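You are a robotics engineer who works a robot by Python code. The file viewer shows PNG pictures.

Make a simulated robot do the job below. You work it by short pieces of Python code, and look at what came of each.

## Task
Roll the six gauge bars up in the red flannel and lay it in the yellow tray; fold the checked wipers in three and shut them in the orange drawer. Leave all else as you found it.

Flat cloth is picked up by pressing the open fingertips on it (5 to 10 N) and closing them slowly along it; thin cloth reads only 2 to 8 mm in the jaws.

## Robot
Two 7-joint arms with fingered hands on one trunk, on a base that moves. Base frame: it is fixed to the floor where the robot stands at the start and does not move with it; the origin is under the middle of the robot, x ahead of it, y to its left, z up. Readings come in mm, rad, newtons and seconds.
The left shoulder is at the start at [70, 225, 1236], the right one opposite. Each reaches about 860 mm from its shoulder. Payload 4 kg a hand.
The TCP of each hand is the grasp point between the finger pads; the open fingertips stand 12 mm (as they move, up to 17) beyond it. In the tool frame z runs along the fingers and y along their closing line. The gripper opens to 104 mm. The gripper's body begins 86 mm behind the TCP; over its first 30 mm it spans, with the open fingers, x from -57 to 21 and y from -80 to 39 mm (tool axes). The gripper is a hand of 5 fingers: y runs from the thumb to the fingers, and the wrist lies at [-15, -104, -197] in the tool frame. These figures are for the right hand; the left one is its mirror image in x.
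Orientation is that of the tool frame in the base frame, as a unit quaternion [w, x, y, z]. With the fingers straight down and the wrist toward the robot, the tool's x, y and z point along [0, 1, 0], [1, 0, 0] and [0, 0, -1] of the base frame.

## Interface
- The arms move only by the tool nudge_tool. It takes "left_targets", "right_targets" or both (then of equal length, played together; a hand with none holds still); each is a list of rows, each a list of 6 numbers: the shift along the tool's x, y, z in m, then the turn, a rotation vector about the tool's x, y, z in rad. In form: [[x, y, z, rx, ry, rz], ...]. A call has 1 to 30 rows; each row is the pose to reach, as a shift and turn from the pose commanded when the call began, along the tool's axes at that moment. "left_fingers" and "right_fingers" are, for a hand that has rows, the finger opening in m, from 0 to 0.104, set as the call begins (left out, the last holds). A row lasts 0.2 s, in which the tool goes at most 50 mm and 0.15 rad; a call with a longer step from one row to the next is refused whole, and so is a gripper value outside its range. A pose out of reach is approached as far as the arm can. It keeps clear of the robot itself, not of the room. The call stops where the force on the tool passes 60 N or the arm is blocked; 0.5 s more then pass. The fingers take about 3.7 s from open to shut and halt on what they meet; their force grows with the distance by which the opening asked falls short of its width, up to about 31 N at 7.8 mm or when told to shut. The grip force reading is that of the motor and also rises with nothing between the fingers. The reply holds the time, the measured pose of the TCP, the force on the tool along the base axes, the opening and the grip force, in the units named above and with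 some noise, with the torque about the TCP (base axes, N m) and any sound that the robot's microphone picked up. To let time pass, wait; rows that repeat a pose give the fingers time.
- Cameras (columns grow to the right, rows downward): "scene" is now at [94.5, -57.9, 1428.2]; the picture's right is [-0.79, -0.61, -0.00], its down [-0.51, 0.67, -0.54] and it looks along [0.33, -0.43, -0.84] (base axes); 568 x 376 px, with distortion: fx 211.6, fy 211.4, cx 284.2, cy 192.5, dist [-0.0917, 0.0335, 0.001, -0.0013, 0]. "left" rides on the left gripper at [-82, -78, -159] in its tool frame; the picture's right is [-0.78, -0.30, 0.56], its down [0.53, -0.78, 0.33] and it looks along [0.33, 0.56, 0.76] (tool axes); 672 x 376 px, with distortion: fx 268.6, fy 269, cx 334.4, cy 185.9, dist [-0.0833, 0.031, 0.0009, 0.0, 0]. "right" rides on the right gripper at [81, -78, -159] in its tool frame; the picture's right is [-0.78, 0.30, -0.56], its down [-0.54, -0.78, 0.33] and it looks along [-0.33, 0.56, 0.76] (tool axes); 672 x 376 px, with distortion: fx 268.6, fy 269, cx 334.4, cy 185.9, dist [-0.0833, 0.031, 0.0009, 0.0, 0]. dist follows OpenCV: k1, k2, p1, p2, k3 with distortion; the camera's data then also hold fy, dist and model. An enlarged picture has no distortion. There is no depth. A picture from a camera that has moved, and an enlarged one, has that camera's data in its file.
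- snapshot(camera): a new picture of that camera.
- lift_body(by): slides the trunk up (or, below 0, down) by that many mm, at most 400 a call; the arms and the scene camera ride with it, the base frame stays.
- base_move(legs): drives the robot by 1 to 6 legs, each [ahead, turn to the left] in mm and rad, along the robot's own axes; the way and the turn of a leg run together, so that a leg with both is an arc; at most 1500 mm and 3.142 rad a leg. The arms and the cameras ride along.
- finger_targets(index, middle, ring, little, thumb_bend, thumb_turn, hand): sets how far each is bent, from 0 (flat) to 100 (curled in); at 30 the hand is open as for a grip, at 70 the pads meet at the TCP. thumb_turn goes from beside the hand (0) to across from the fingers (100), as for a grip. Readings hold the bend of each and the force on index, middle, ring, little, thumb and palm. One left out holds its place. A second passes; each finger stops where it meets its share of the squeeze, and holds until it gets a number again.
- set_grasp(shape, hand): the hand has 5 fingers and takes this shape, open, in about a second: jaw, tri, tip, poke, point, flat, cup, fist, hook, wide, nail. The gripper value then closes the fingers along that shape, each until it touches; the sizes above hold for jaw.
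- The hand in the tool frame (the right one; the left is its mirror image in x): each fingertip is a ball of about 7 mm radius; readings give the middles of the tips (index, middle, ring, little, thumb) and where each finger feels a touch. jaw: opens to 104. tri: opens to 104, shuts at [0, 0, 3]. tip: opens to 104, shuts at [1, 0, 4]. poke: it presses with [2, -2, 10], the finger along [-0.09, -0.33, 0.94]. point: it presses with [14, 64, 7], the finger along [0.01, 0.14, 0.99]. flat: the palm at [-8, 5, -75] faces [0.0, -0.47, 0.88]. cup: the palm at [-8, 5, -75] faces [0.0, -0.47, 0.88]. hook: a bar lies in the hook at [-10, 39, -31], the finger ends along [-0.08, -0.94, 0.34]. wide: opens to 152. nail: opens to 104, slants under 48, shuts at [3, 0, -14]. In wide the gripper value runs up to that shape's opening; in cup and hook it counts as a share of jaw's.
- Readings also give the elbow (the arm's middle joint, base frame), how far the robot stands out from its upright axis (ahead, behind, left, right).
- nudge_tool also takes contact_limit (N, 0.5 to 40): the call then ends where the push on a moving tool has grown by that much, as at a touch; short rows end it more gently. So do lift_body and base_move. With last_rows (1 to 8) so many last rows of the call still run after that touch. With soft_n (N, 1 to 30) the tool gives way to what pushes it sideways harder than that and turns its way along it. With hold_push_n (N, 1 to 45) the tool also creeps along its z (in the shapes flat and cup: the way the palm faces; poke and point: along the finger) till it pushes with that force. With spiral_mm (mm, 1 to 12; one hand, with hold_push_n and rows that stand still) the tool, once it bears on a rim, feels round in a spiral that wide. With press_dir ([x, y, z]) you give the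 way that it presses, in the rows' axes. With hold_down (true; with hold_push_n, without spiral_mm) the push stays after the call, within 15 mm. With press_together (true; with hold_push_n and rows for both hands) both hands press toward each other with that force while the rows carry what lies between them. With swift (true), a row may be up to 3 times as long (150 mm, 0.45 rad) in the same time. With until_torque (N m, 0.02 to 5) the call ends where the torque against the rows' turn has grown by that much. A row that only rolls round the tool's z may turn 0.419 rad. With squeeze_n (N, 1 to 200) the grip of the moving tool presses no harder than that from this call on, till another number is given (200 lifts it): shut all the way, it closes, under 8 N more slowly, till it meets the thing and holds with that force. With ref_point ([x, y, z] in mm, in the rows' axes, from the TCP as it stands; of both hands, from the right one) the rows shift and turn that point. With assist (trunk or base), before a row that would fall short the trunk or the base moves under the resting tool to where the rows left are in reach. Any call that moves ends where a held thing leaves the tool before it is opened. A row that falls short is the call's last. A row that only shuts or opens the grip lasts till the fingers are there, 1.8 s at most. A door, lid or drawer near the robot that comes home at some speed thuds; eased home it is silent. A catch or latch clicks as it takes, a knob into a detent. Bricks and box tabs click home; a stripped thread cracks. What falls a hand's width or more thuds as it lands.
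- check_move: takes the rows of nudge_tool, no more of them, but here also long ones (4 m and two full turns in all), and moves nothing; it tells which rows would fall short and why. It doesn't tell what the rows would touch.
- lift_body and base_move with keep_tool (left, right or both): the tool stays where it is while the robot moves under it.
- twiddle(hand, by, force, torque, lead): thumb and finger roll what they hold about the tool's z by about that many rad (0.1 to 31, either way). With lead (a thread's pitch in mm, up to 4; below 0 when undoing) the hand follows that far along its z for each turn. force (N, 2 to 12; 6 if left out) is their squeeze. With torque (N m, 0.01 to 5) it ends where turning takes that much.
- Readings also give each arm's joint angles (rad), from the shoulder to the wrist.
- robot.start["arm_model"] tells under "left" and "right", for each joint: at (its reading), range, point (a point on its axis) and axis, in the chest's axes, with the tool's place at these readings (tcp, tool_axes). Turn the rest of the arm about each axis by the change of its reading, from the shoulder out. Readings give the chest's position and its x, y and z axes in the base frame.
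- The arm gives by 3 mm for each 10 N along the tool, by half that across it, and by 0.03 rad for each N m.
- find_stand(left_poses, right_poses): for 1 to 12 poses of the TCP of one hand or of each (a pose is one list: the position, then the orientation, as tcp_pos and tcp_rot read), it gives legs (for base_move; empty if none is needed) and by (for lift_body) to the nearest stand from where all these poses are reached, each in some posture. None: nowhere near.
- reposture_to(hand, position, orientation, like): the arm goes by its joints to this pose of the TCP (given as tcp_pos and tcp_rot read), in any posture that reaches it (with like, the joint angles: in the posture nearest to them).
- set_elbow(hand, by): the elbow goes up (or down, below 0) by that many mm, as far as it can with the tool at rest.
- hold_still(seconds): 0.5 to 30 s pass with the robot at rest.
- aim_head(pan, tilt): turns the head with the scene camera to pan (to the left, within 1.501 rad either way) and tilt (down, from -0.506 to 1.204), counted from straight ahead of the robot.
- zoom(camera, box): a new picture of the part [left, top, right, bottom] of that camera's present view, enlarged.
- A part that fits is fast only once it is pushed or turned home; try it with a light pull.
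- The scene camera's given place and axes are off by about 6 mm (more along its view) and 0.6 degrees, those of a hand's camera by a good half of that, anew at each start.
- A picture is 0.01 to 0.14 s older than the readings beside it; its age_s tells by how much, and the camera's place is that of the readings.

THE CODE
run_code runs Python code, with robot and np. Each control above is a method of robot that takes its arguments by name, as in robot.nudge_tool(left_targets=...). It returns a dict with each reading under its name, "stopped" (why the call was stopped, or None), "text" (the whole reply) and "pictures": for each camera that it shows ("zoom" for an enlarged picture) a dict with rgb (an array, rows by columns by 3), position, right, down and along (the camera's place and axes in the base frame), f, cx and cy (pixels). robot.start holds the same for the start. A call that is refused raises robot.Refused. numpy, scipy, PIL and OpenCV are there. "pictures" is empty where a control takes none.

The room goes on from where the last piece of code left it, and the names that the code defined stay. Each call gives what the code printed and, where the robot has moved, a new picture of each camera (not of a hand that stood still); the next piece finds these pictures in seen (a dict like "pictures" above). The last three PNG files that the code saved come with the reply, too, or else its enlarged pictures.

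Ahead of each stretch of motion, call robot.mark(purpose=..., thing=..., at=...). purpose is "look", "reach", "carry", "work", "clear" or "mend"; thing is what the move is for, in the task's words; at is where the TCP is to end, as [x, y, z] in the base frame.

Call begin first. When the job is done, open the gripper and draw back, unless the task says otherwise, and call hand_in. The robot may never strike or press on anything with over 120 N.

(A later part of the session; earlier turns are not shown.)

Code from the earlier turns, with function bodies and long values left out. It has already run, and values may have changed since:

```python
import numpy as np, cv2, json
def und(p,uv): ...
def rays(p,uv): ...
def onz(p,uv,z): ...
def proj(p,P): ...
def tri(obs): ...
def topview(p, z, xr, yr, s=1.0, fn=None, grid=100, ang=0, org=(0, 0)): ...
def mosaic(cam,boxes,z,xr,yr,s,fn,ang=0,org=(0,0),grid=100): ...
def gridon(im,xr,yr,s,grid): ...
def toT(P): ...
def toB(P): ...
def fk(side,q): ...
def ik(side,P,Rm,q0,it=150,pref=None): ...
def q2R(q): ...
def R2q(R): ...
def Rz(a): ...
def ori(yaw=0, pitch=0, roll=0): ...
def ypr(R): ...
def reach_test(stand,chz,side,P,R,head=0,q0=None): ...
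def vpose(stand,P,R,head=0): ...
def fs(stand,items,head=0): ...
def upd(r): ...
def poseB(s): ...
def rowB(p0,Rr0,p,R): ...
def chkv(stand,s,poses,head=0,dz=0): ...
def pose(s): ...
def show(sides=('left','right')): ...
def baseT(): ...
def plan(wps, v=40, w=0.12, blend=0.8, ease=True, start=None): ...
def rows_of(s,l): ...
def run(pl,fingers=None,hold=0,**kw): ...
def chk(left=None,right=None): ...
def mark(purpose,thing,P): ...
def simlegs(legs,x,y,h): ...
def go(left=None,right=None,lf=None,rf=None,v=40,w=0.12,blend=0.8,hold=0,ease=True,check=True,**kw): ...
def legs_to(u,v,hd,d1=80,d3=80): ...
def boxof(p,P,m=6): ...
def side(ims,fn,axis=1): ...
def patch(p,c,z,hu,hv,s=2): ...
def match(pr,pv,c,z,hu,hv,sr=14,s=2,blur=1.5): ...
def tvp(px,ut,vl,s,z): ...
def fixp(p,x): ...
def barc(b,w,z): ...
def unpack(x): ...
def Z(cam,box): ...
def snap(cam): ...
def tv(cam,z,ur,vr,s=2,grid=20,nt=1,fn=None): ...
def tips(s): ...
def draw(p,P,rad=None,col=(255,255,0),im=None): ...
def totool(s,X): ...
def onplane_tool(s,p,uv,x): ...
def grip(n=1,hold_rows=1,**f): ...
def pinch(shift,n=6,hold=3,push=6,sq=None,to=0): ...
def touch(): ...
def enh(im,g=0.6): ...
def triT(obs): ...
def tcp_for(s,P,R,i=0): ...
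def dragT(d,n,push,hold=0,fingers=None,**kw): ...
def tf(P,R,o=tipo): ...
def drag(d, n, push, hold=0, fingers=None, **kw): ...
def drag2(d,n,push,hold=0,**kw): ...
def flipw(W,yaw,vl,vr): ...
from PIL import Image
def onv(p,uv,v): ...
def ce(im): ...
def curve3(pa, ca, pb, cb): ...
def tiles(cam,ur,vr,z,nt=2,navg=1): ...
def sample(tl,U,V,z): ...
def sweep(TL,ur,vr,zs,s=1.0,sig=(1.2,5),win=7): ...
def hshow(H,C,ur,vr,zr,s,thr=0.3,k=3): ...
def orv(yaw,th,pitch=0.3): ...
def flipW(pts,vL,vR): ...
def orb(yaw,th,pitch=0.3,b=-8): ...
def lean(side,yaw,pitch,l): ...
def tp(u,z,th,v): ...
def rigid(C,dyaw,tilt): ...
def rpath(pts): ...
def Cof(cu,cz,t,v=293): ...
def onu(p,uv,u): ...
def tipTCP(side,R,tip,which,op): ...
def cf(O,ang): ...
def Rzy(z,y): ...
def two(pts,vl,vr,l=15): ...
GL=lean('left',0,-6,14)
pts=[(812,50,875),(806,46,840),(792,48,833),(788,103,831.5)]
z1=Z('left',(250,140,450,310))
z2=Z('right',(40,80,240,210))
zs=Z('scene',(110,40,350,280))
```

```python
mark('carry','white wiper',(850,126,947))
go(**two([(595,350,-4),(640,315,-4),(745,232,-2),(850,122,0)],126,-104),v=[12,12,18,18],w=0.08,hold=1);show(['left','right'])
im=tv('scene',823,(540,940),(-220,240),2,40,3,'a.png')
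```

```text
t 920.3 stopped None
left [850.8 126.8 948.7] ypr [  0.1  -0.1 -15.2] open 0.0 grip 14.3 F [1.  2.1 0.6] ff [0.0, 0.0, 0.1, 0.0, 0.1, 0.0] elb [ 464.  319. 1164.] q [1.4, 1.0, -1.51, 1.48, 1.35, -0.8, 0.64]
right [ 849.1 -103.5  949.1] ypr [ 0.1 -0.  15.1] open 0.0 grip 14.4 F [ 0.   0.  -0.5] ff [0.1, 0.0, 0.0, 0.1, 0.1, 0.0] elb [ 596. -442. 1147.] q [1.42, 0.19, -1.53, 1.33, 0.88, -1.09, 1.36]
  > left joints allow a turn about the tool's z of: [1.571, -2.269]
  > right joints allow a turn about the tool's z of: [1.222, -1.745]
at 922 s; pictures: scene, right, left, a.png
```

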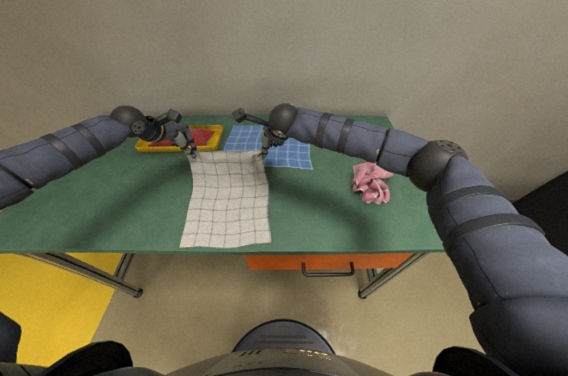

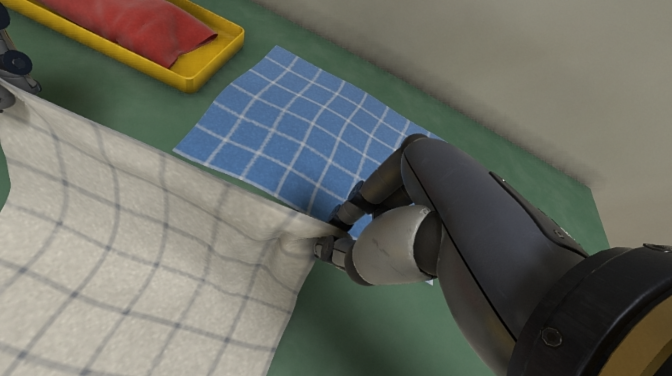

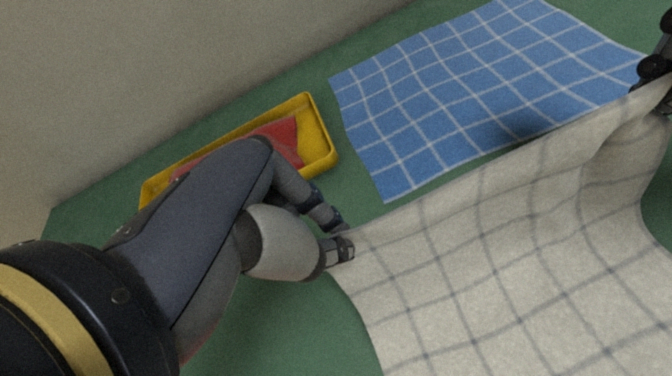

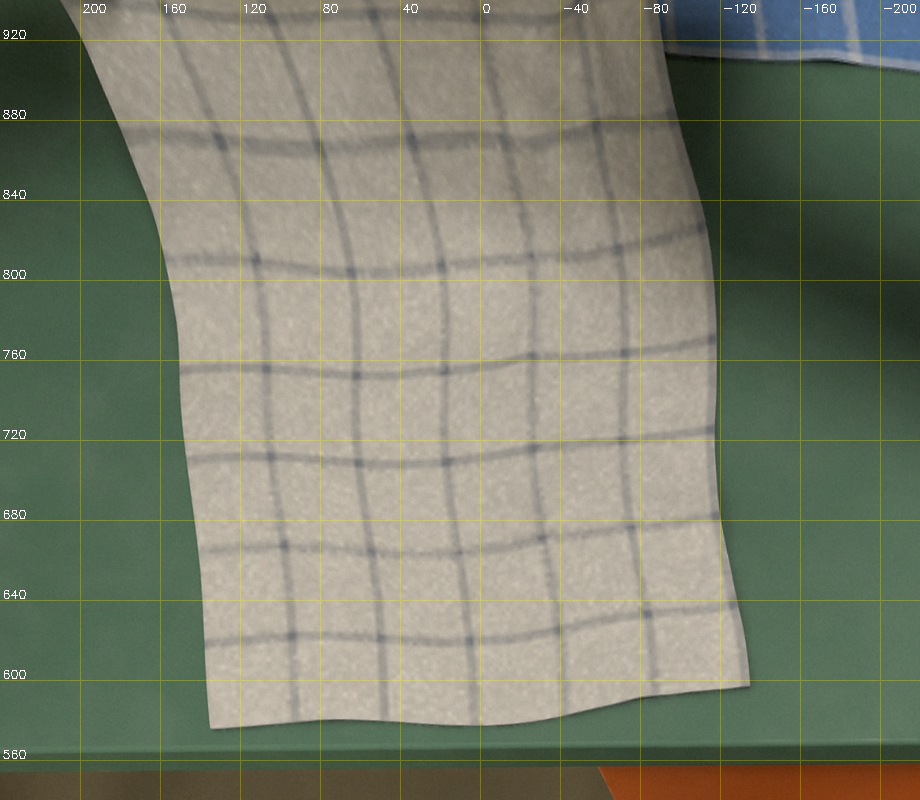

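```python
def two2(L,R,l=15):
    return dict(left=[((u,v,827+h),lean('left',0,p,l)) for u,v,h,p in L],right=[((u,v,827+h),lean('right',0,p,l)) for u,v,h,p in R])
mark('work','fold the white wiper',(718,126,846))
go(**two2([(817,127,100,6),(768,127,60,20),(719,126,19,35)],[(834,-102,92,6),(786,-102,56,20),(737,-102,19,35)]),v=[10,13,12],w=0.08,blend=0.5,hold=1);show(['left','right'])
ims=[tv(c,826,(560,900),(-160,190),1.6,40,2) for c in ['scene']]
side(ims,'a.png')
z1=Z('left',(200,100,672,376));z2=Z('right',(0,50,420,376));side([z1['rgb'],z2['rgb']],'b.png')
```

```text
t 925.9 stopped None
left [718.7 125.8 846.1] ypr [  0.2  35.1 -14.9] open 0.0 grip 14.0 F [2.7 1.4 0.7] ff [0.0, 0.1, 0.1, 0.0, 0.0, 0.0] elb [ 320.  363. 1095.] q [0.37, 1.28, -1.09, 1.98, -0.85, -0.55, 2.27]
right [ 736.7 -101.9  846.5] ypr [ 0.  35.  14.9] open 0.0 grip 13.9 F [-0.8  0.5  0.3] ff [0.0, 0.1, 0.1, 0.0, 0.0, 0.0] elb [ 554. -463. 1035.] q [1.07, 0.26, -1.86, 1.76, -0.33, -1.37, 2.03]
  > left joints allow a turn about the tool's z of: [0.349, -2.618]
  > right joints allow a turn about the tool's z of: [1.92, -4.189]
at 927 s; pictures: scene, right, left, a.png, b.png
```

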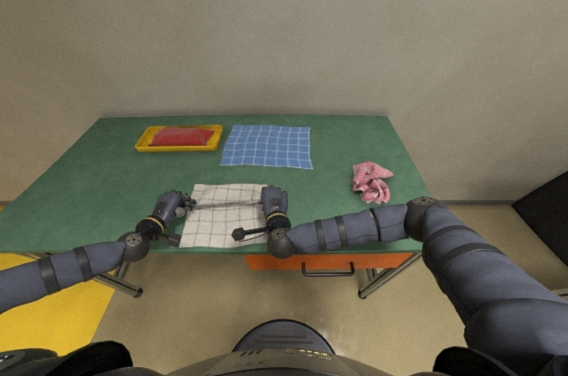

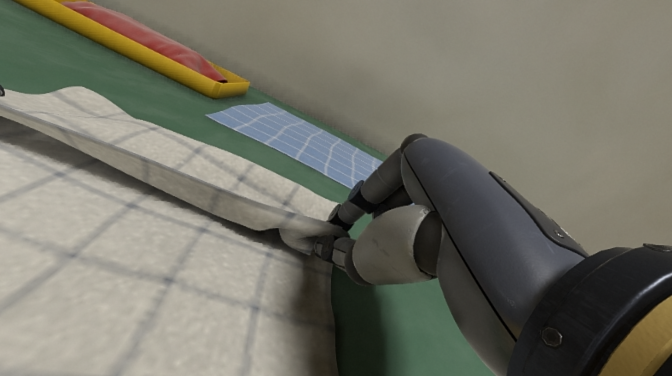

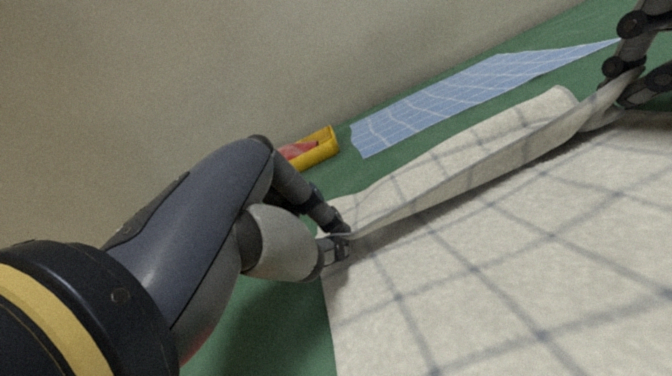

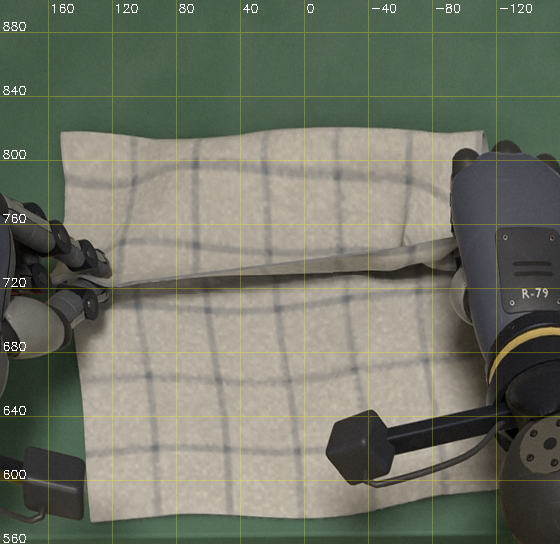

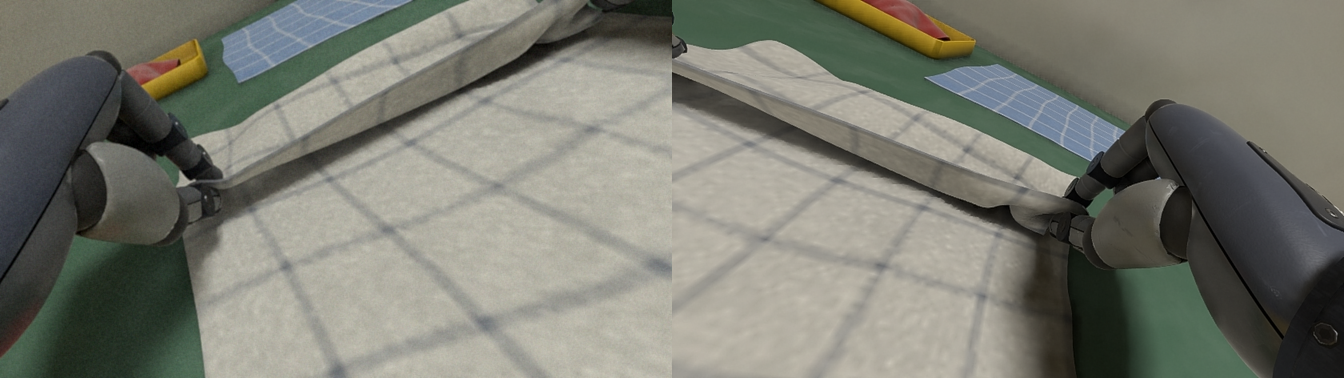

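```python
mark('clear','white wiper',(640,160,880))
go(**two2([(716,126,20,41)],[(730,-102,20,41)]),lf=16,rf=16,v=2,w=0.04,hold=1)
go(**two2([(702,168,22,38),(650,165,70,12)],[(714,-146,22,38),(660,-150,70,12)],l=12),v=[10,18],hold=1);show(['left','right'])
im=tv('scene',826,(540,880),(-180,200),2.4,20,3,'a.png')
z1=Z('left',(300,60,672,330));z2=Z('right',(0,60,372,330));side([z1['rgb'],z2['rgb']],'b.png')
```

```text
t 931.7 stopped None
left [650.4 164.7 896.4] ypr [ -0.2  12.3 -12.2] open 17.6 grip 0.1 F [2.1 1.4 1.1] ff [0.0, 0.1, 0.1, 0.0, 0.0, 0.0] elb [ 281.  382. 1199.] q [0.45, 1.62, -0.98, 2.22, 0.36, -0.46, 1.42]
right [ 661.3 -150.9  896. ] ypr [-0.2 12.1 12.2] open 16.0 grip 0.0 F [-1.3 -0.2 -0.9] ff [0.0, 0.1, 0.0, 0.0, 0.0, 0.0] elb [ 558. -515. 1076.] q [1.18, 0.42, -1.68, 2.15, 0.25, -1.53, 1.84]
  > left joints allow a turn about the tool's z of: [0.175, -2.269]
  > right joints allow a turn about the tool's z of: [1.222, -3.84]
at 932 s; pictures: scene, right, left, a.png, b.png
```

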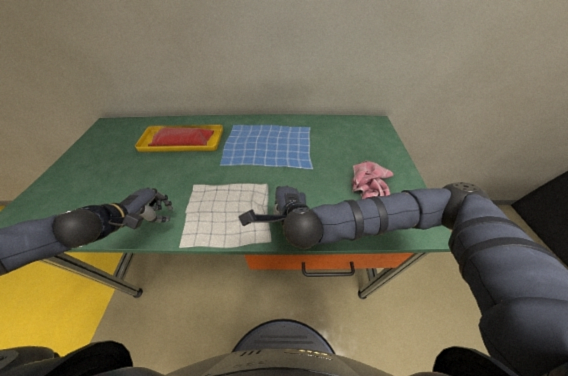

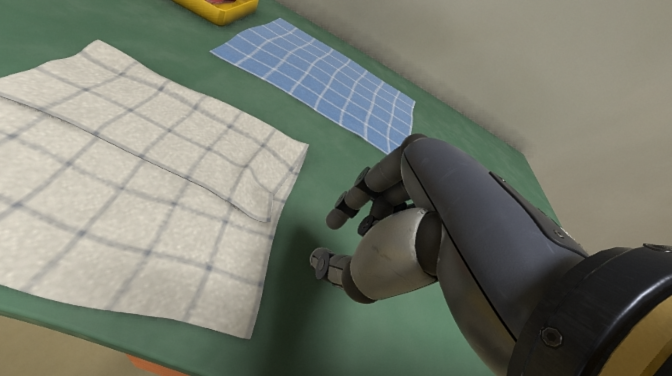

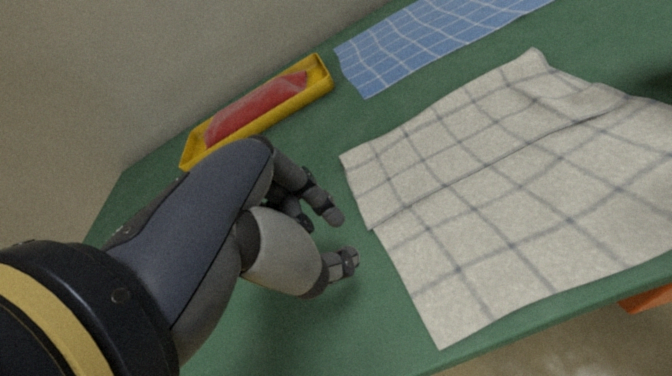

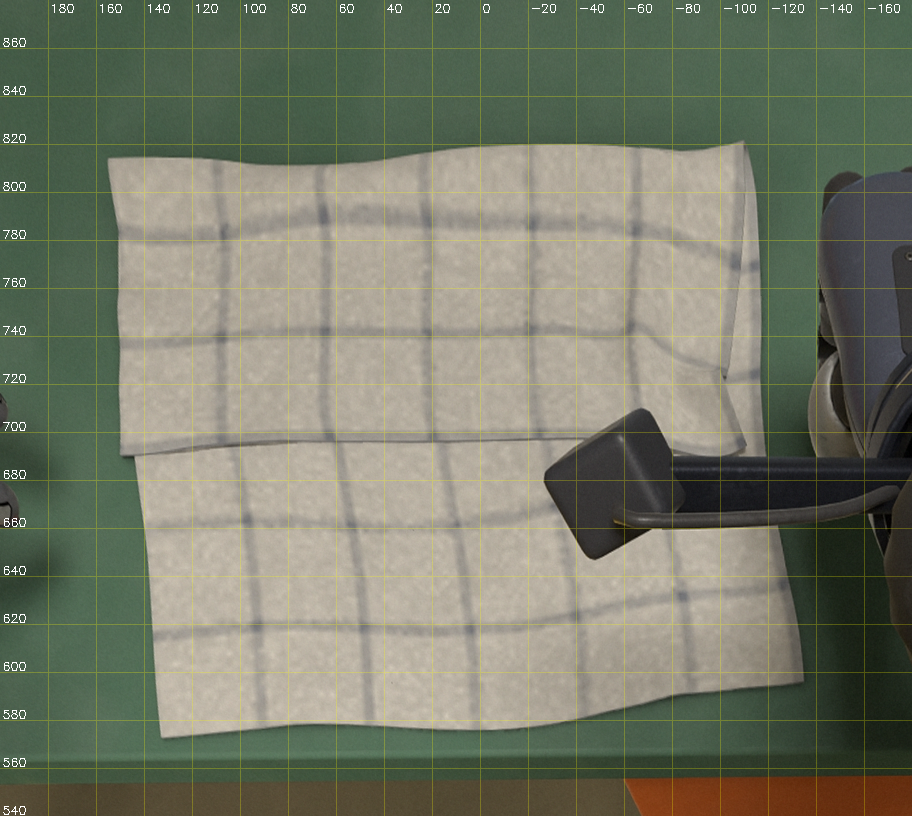

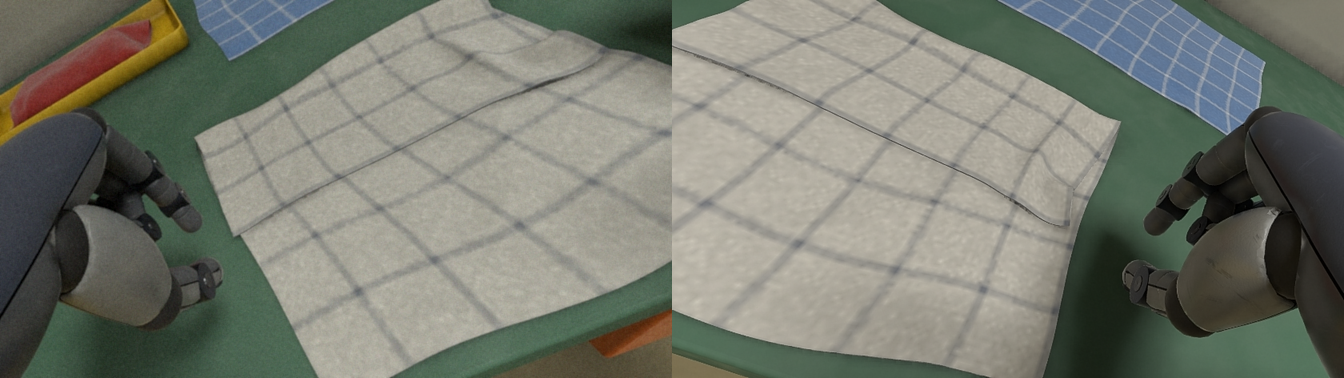

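```python
import inspect
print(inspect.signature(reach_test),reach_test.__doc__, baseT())
# table's edge
for c in ['left','right']:
    im=tv(c,821,(530,640),(-180,180),3,10,2,c+'.png')
```

```text
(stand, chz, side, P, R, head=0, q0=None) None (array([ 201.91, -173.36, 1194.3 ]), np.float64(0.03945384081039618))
at 932 s; pictures: left.png, right.png
```

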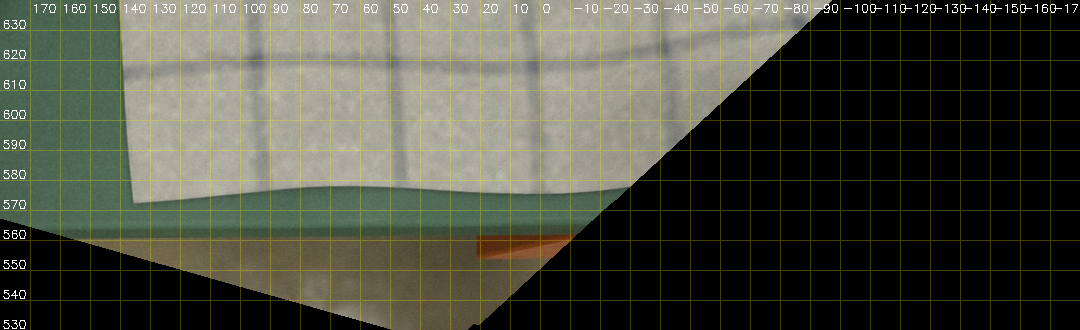

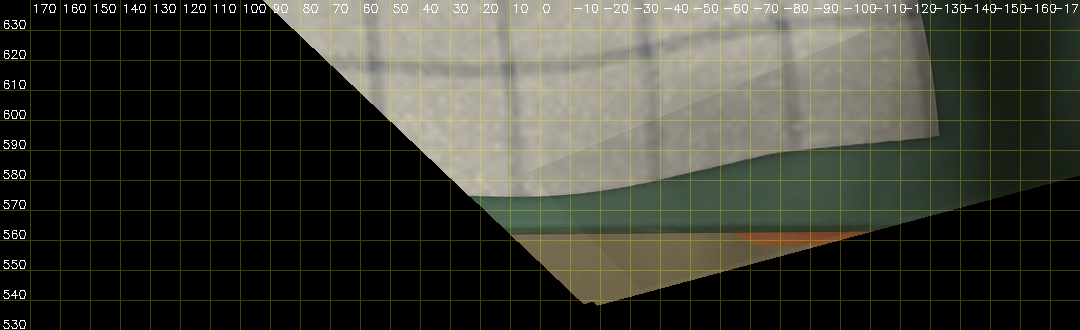

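```python
mark('reach','white wiper, near corners',(574,115,833))
upd(robot.base_move(legs=[[-95,0]],keep_tool='both'));print(baseT())
GL=lean('left',0,-3,5);GR=lean('right',0,-3,5)
go(left=[(tipTCP('left',GL,(597,115,848),'index',30),GL),(tipTCP('left',GL,(596,115,830),'index',30),GL)],right=[(tipTCP('right',GR,(616,-112,848),'index',30),GR),(tipTCP('right',GR,(615,-112,830),'index',30),GR)],lf=30,rf=30,v=[20,6],hold=1)
show(['left','right']);print(tips('left')[[0,4]],tips('right')[[0,4]])
z1=Z('left',(260,140,460,310));z2=Z('right',(212,140,412,310));side([z1['rgb'],z2['rgb']],'b.png')
```

```text
(array([ 106.3, -173.5, 1195. ]), np.float64(0.14181096998864118))
t 936.9 stopped None
left [573.4 115.  834.6] ypr [-0.  -2.9 -4.9] open 30.4 grip 0.0 F [1.2 1.3 0.2] ff [0.1, 0.0, 0.0, 0.1, 0.0, 0.1] elb [ 256.  355. 1093.] q [0.58, 1.22, -0.99, 2.09, 0.68, -0.98, 1.01]
right [ 592. -112.  835.] ypr [-0.1 -3.   5. ] open 28.9 grip 0.1 F [-0.5 -0.9  1.3] ff [0.1, 0.1, 0.0, 0.1, 0.0, 0.0] elb [ 478. -452. 1071.] q [1.18, 0.22, -1.65, 1.75, 0.57, -1.42, 1.67]
  > left joints allow a turn about the tool's z of: [3.665, -2.094]
  > right joints allow a turn about the tool's z of: [1.92, -1.047]
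[[595.45 114.15 830.12]
 [549.52 115.09 832.6 ]] [[ 613.8  -111.98  829.93]
 [ 569.14 -111.91  833.71]]
at 937 s; pictures: scene, right, left, b.png
```

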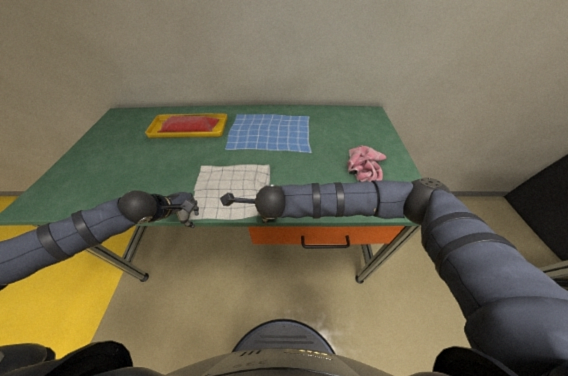

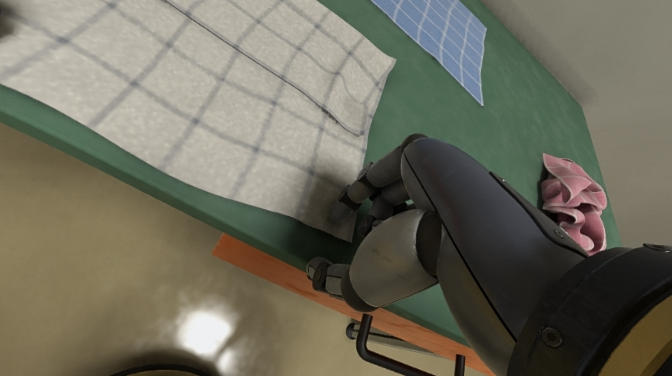

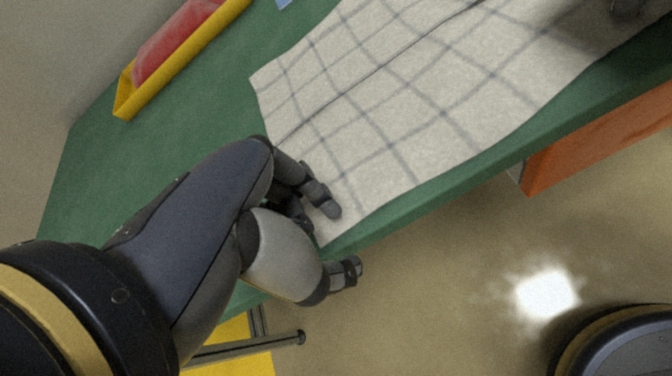

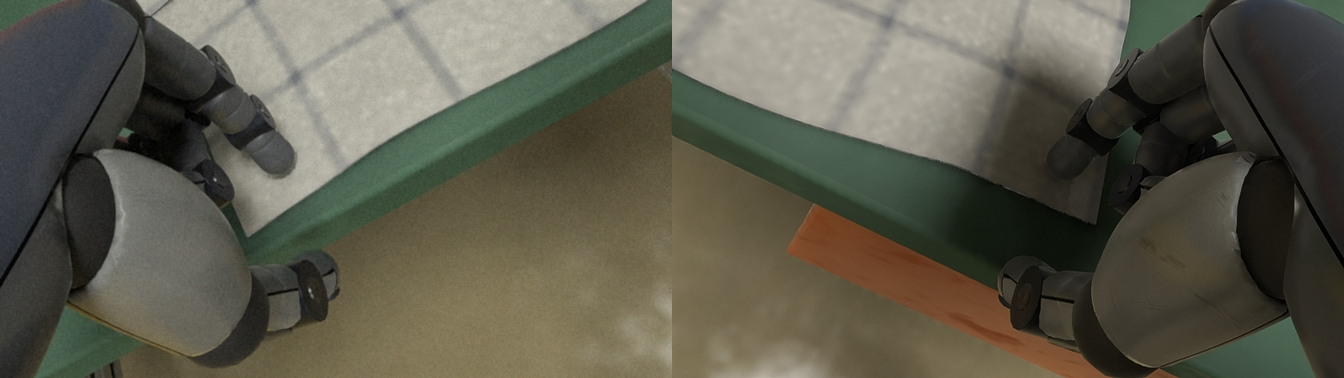

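```python
mark('work','white wiper, near hem over the edge',(545,115,833))
drag2({'left':(0,0,0),'right':(0,0,0)},1,4,hold=3)
drag2({'left':(-26,0,0),'right':(-44,0,0)},8,4,hold=1);show(['left','right']);print(tips('left')[[0,4]],tips('right')[[0,4]])
ims=[tv('left',821,(520,620),(40,180),4,10,2),tv('right',821,(520,620),(-180,-40),4,10,2)];side(ims,'a.png')
z1=Z('left',(260,140,460,310));z2=Z('right',(212,140,412,310));side([z1['rgb'],z2['rgb']],'b.png')
```

```text
t 940.5 stopped None
left [548.3 114.5 834.3] ypr [-0.1 -2.5 -4.9] open 29.6 grip 0.1 F [2.9 0.6 4.1] ff [0.1, 0.0, 0.0, 0.1, 0.0, 0.1] elb [ 241.  362. 1104.] q [0.53, 1.27, -0.99, 2.17, 0.62, -0.95, 1.08]
right [ 549.1 -111.9  834. ] ypr [-0.  -2.6  5.3] open 29.2 grip 0.0 F [0.3 1.5 4.6] ff [0.0, 0.0, 0.0, 0.0, 0.0, 0.0] elb [ 472. -453. 1059.] q [1.14, 0.23, -1.67, 1.88, 0.51, -1.52, 1.75]
  > left joints allow a turn about the tool's z of: [3.665, -2.094]
  > right joints allow a turn about the tool's z of: [1.571, -1.222]
[[569.25 113.99 829.6 ]
 [524.52 114.63 832.13]] [[ 571.41 -111.7   829.19]
 [ 526.21 -111.88  832.53]]
at 941 s; pictures: scene, right, left, a.png, b.png
```

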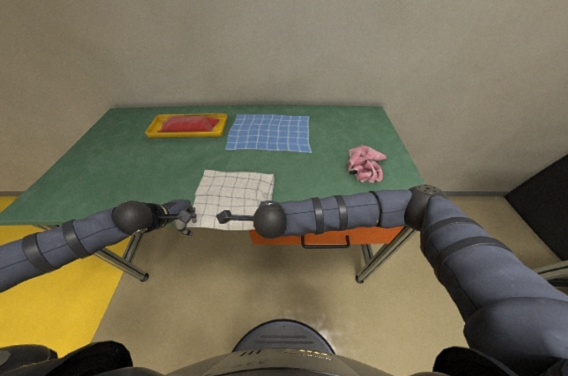

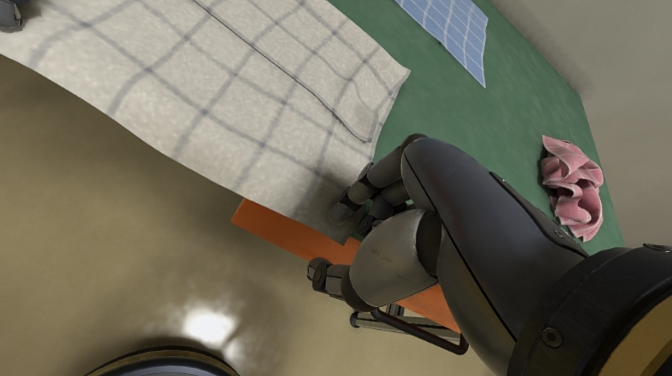

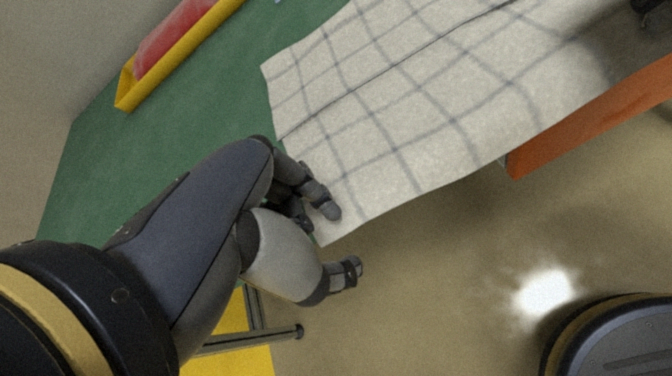

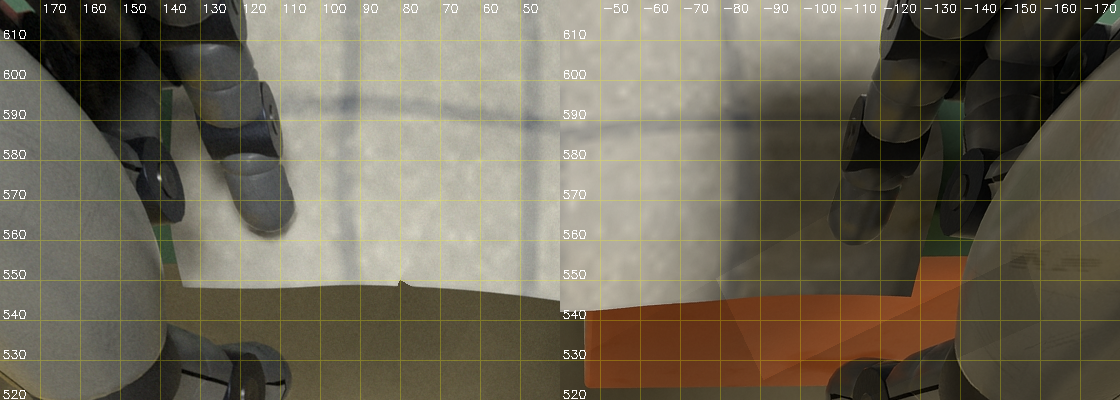

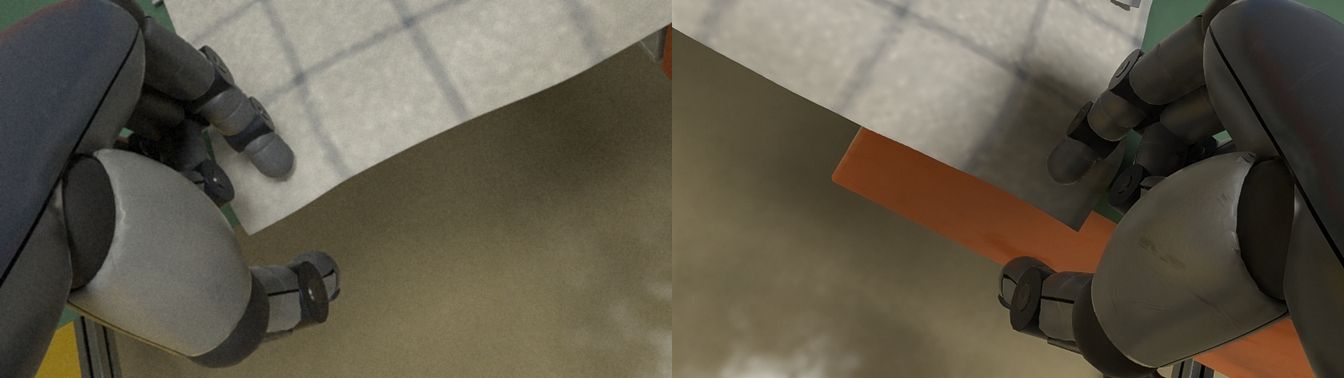

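```python
drag2({'left':(-5,0,0),'right':(-5,0,0)},2,4,hold=1)
Lw=[];Rw=[]
for p in [3,20,36]:
    GL=lean('left',0,p,5);GR=lean('right',0,p,5)
    Lw.append((tipTCP('left',GL,(565,114,831),'index',30),GL));Rw.append((tipTCP('right',GR,(565,-110,831),'index',30),GR))
go(left=Lw,right=Rw,v=8,w=0.1,hold=1);show(['left','right']);print(tips('left')[[0,4]],tips('right')[[0,4]])
z1=Z('left',(260,140,460,310));z2=Z('right',(212,140,412,310));side([z1['rgb'],z2['rgb']],'b.png')
z3=Z('left',(560,60,672,170));z4=Z('right',(0,60,112,170));side([z4['rgb'],z3['rgb']],'a.png')
```

```text
t 944.5 stopped None
left [544.2 113.1 820.6] ypr [-0.1 35.9 -4.9] open 30.8 grip 0.0 F [1.4 0.8 0.4] ff [0.0, 0.0, 0.1, 0.0, 0.0, 0.1] elb [ 183.  359. 1074.] q [-0.03, 1.25, -0.91, 2.16, -0.91, -0.84, 2.03]
right [ 544.4 -110.5  820.6] ypr [ 0.2 36.   5. ] open 28.5 grip 0.0 F [-0.6 -0.1  1. ] ff [0.0, 0.0, 0.0, 0.0, 0.0, 0.0] elb [ 443. -426. 1001.] q [0.97, 0.14, -1.99, 1.87, -0.38, -1.79, 1.96]
  > left joints allow a turn about the tool's z of: [0.873, -2.443]
  > right joints allow a turn about the tool's z of: [1.047, -2.269]
[[564.78 113.1  830.81]
 [526.84 113.2  804.09]] [[ 566.06 -110.34  829.61]
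 [ 527.45 -110.52  805.18]]
at 945 s; pictures: scene, right, left, b.png, a.png
```

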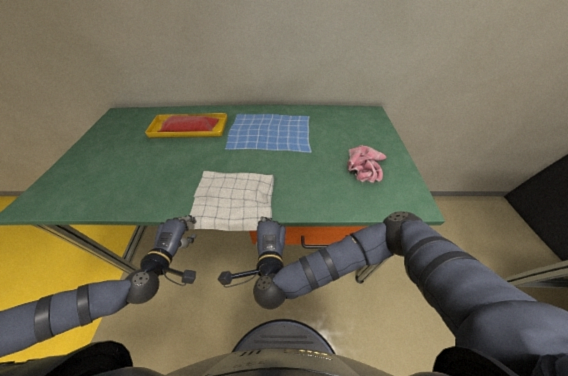

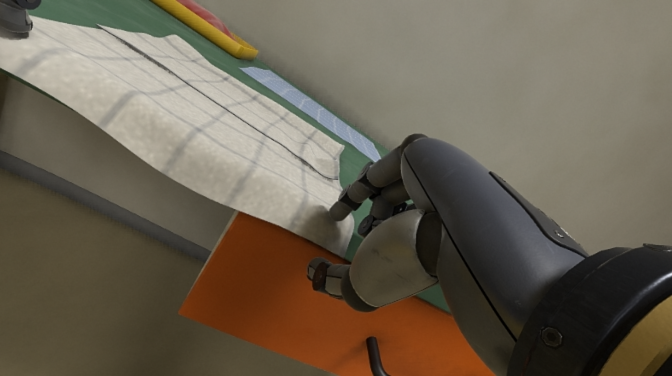

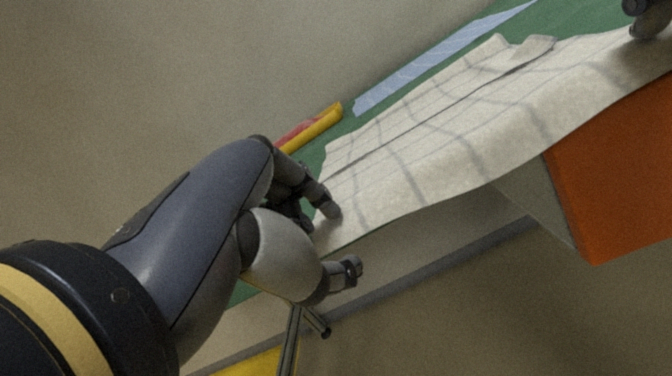

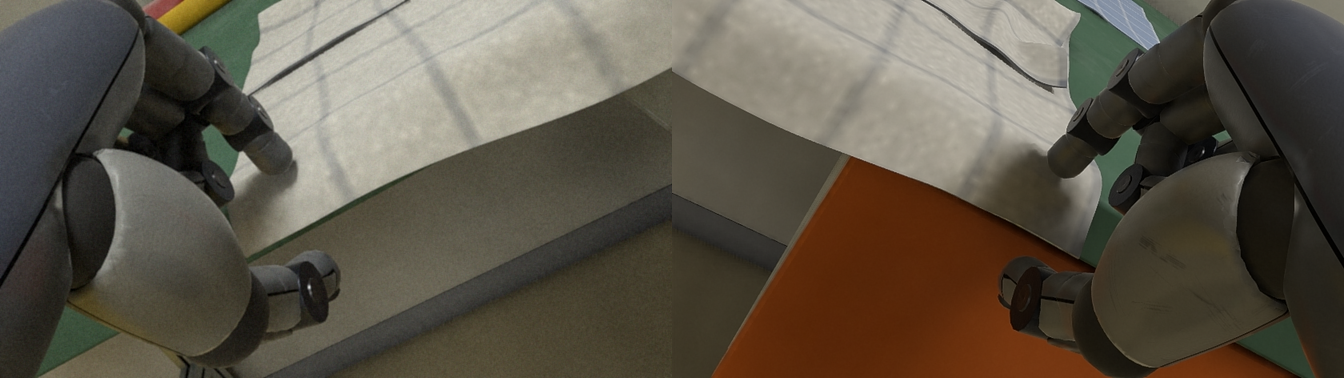

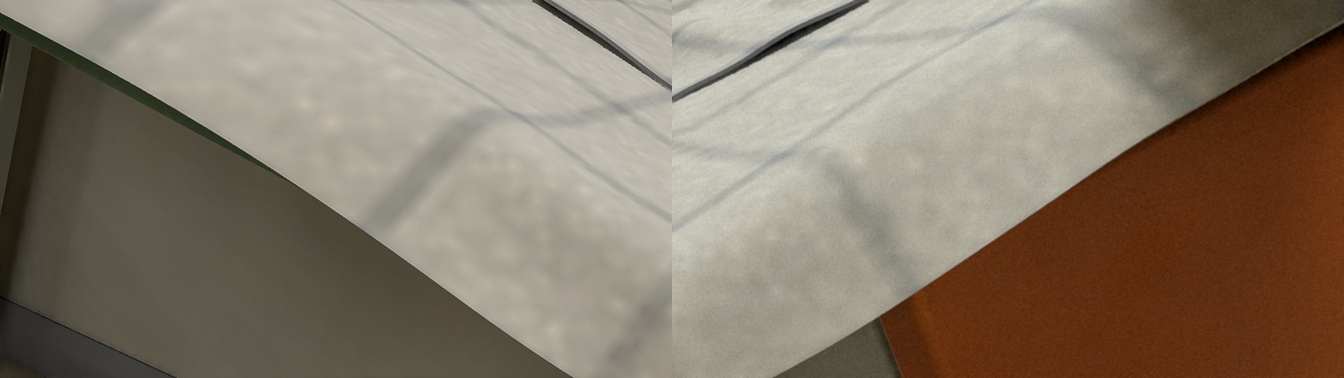

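```python
zs=Z('scene',(175,205,290,245));Image.fromarray(zs['rgb']).resize((1136,754),Image.LANCZOS).save('a.png')
```

```text
at 945 s; pictures: a.png
```

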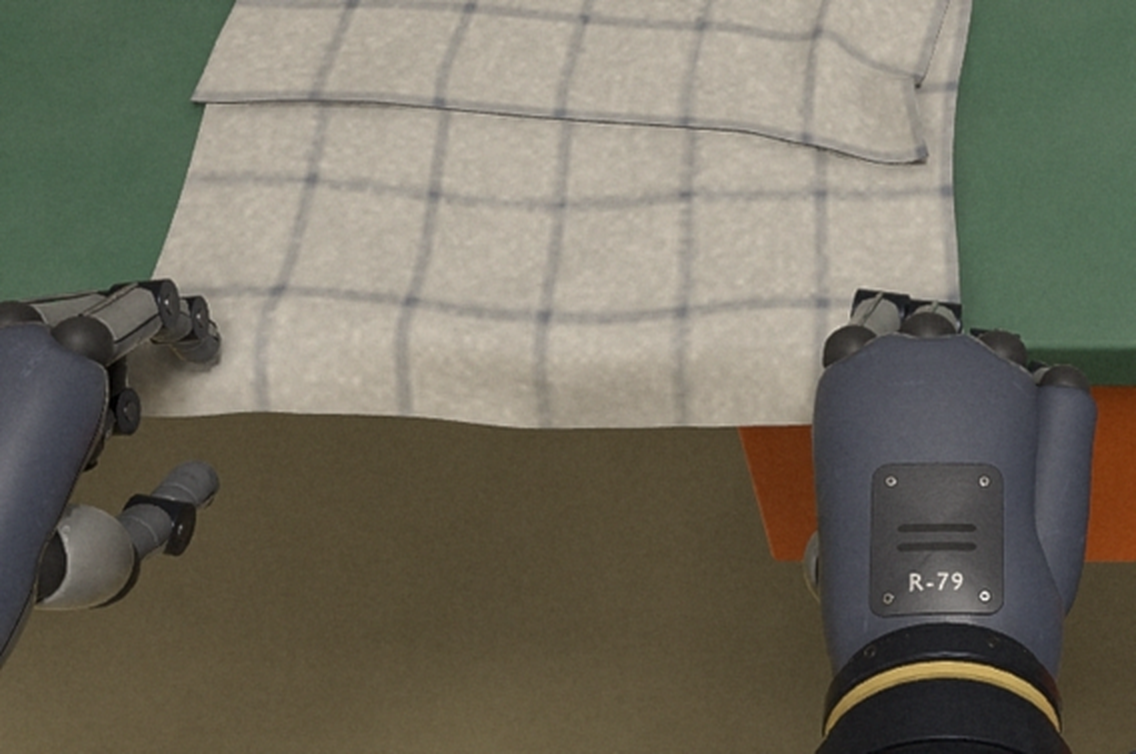

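```python
print('L45',triT([(zs,np.array((265,411))/2),(z1,(352,197))]))
print('L90',triT([(zs,np.array((408,418))/2),(z1,(478,141))]))
print('R180',triT([(zs,np.array((685,427))/2),(z2,(828-672,140))]))
print('Lidx',triT([(zs,np.array((198,350))/2),(z1,(277,157))]),'Lth',triT([(zs,np.array((197,483))/2),(z1,(320,270))]))
for p in [(975-672,205),(1080-672,257)]:
    print([toT(onz(z2,np.array([p]),z)[0]).round(1) for z in (805,812,819)])
```

```text
L45 (array([550.1,  92.3, 806.8]), array([0.4, 0.4]))
L90 (array([550. ,  46.8, 802.9]), array([0.4, 0.4]))
R180 (array([553.2, -39.6, 793.9]), array([1.8, 1.8]))
Lidx (array([559.1, 108.3, 830.1]), array([0.7, 0.7])) Lth (array([525.9, 108.3, 803.9]), array([0.6, 0.6]))
[array([544. , -88.4, 805. ]), array([532.7, -85.2, 812. ]), array([521.5, -82. , 819. ])]
[array([ 546.4, -131.3,  805. ]), array([ 535. , -125.2,  812. ]), array([ 523.6, -119. ,  819. ])]
at 945 s; pictures: none, as the robot has not moved
```

```python
drag2({'left':(3,0,-1.5),'right':(2,0,-1)},2,4,hold=3);show(['left','right']);print(tips('left')[[0,4]],tips('right')[[0,4]])
z1=Z('left',(260,140,460,310));z2=Z('right',(212,140,412,310));side([z1['rgb'],z2['rgb']],'b.png')
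```

```text
t 946.0 stopped None
left [547.  113.6 817.2] ypr [-0. 36. -5.] open 31.2 grip 0.0 F [-0.6  2.6  3.8] ff [0.1, 0.0, 0.0, 0.0, 0.0, 0.0] elb [ 184.  358. 1070.] q [-0.02, 1.23, -0.91, 2.14, -0.92, -0.84, 2.03]
right [ 546.2 -110.1  816.2] ypr [ 0.1 36.   5. ] open 32.0 grip 0.0 F [-1.1 -0.5  2.5] ff [0.0, 0.0, 0.0, 0.0, 0.1, 0.0] elb [ 441. -426. 1000.] q [0.96, 0.14, -2.0, 1.85, -0.38, -1.77, 1.97]
  > left joints allow a turn about the tool's z of: [0.873, -2.443]
  > right joints allow a turn about the tool's z of: [1.047, -2.269]
[[567.48 112.61 827.74]
 [529.67 113.76 800.67]] [[ 567.23 -110.02  826.27]
 [ 529.27 -110.15  800.76]]
at 946 s; pictures: scene, right, left, b.png
```

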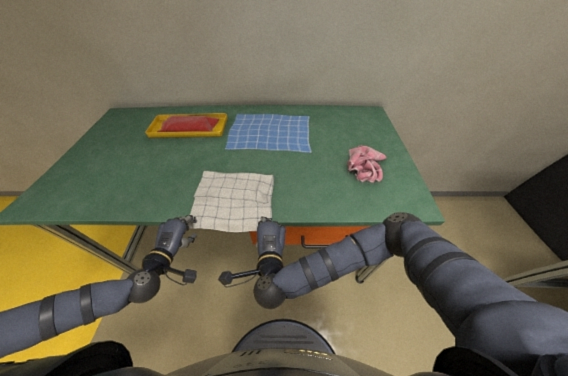

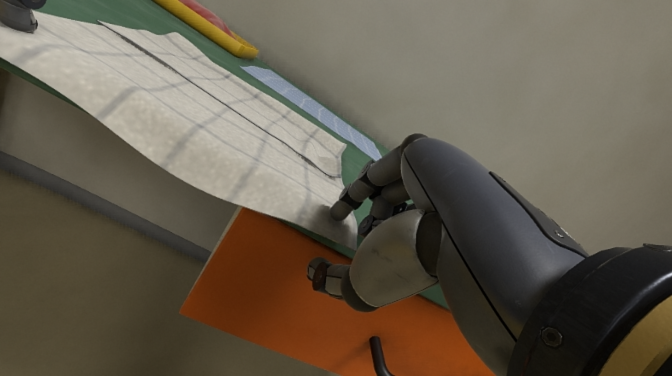

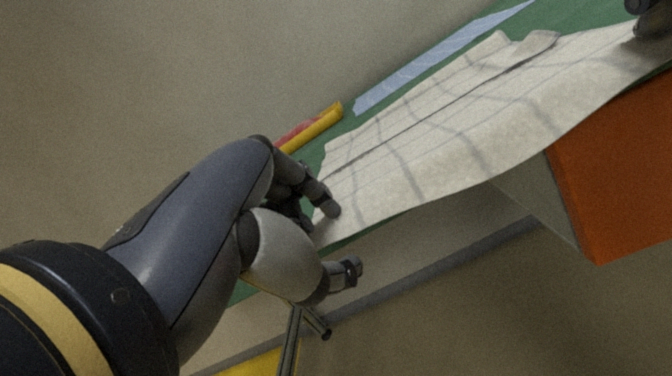

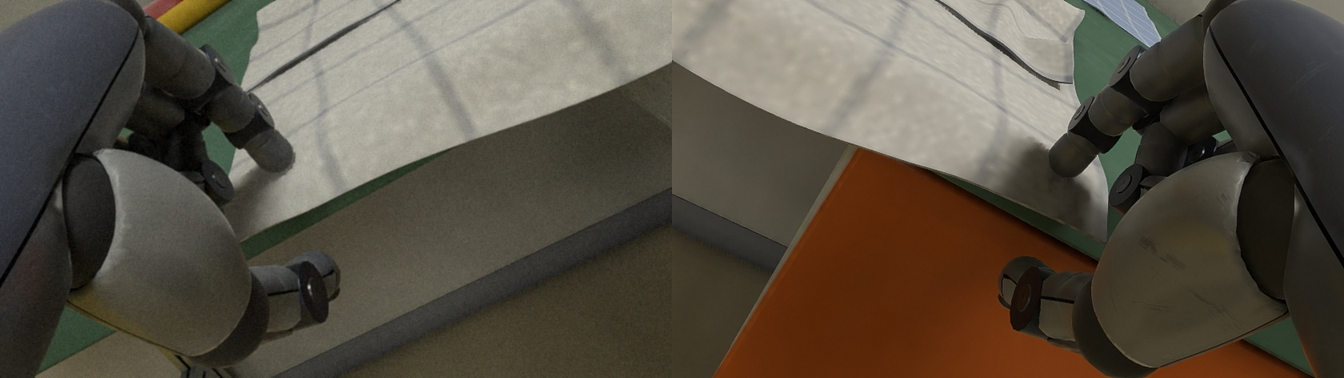

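```python
GL=lean('left',0,36,5);GR=lean('right',0,36,5)
def edge_step(ui,zi,op,vl,vr,v,f=None,**kw):
    f=op if f is None else f
    return go(left=[(tipTCP('left',GL,(ui,vl,zi),'index',op),GL)],right=[(tipTCP('right',GR,(ui,vr,zi),'index',op),GR)],lf=f,rf=f,v=v,ease=False,**kw)
edge_step(572,833,46,114,-110,2.5,hold=1)
edge_step(600,832,46,114,-110,7,hold=1)
print(tips('left')[[0,4]],tips('right')[[0,4]]);show(['left','right'])
z1=Z('left',(260,140,460,310));z2=Z('right',(212,140,412,310));side([z1['rgb'],z2['rgb']],'b.png')
```

```text
[[599.96 114.08 830.97]
 [549.92 114.71 796.42]] [[ 599.92 -109.7   830.88]
 [ 549.66 -109.75  796.63]]
t 948.5 stopped None
left [572.9 114.5 816.9] ypr [-0.1 35.7 -4.9] open 46.4 grip 0.0 F [1.7 1.6 0.5] ff [0.0, 0.0, 0.0, 0.1, 0.0, 0.0] elb [ 192.  353. 1060.] q [0.04, 1.19, -0.9, 2.09, -0.84, -0.78, 1.97]
right [ 573.7 -110.4  817.2] ypr [ 0.1 35.8  5. ] open 46.8 grip 0.1 F [-0.8  1.1  1.4] ff [0.1, 0.1, 0.0, 0.1, 0.1, 0.0] elb [ 433. -438.  991.] q [0.92, 0.18, -1.89, 1.8, -0.42, -1.67, 1.89]
  > left joints allow a turn about the tool's z of: [0.698, -2.618]
  > right joints allow a turn about the tool's z of: [1.047, -2.269]
at 949 s; pictures: scene, right, left, b.png
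```

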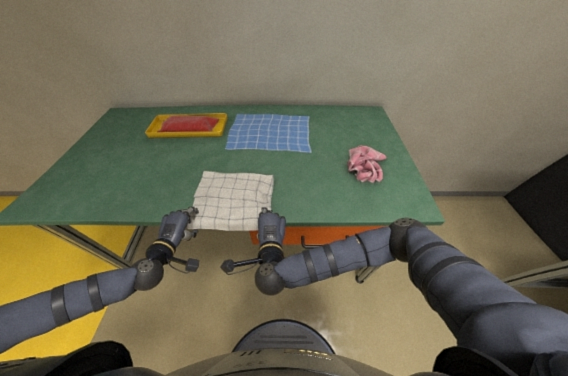

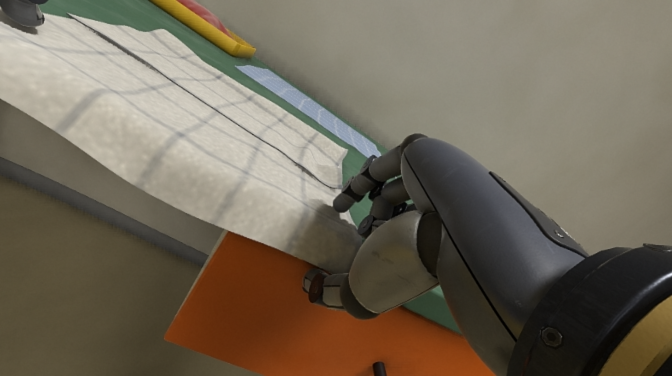

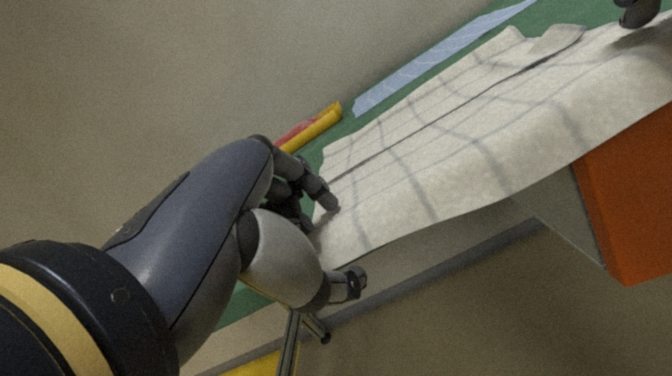

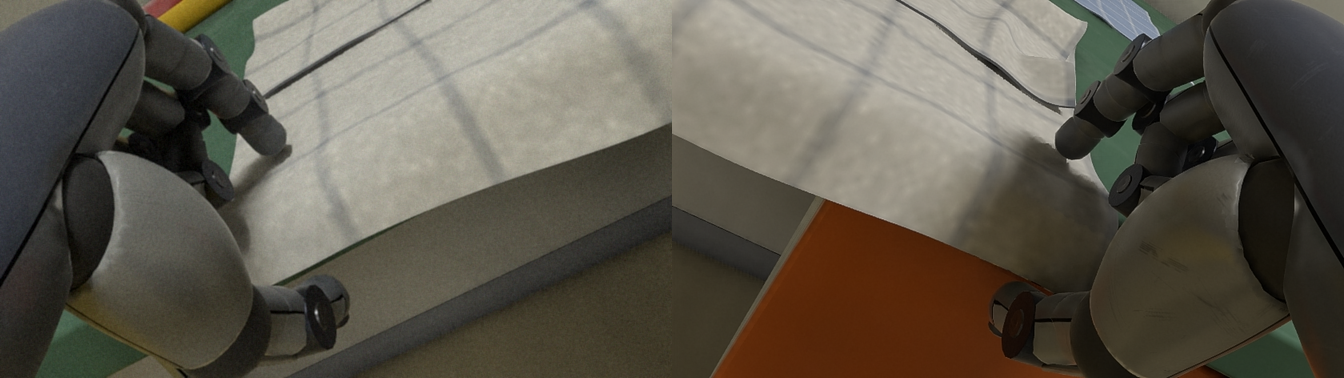

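```python
edge_step(603,832,46,114,-110,3)
edge_step(584.5,832,24,114,-110,2.6,hold=1)
print(tips('left')[[0,4]],tips('right')[[0,4]]);show(['left','right'])
z1=Z('left',(260,140,460,310));z2=Z('right',(212,140,412,310));side([z1['rgb'],z2['rgb']],'b.png')
```

```text
[[584.7  114.19 832.14]
 [553.27 113.78 809.38]] [[ 574.82 -109.42  827.68]
 [ 558.93 -110.77  816.71]]
t 951.0 stopped None
left [567.  114.7 823.6] ypr [ 0.1 36.3 -5.1] open 21.8 grip 0.0 F [1.5 2.6 1.5] ff [0.1, 0.1, 0.1, 0.0, 0.1, 0.0] elb [ 190.  355. 1066.] q [0.02, 1.22, -0.89, 2.12, -0.85, -0.8, 1.98]
right [ 566.9 -110.8  823.9] ypr [ 0. 36.  5.] open 16.0 grip 1.6 F [-1.5  0.7  1.3] ff [0.1, 0.1, 0.0, 0.0, 0.1, 0.0] elb [ 433. -438.  990.] q [0.92, 0.18, -1.88, 1.83, -0.42, -1.7, 1.88]
  > left joints allow a turn about the tool's z of: [0.873, -2.443]
  > right joints allow a turn about the tool's z of: [1.047, -2.269]
at 951 s; pictures: scene, right, left, b.png
```

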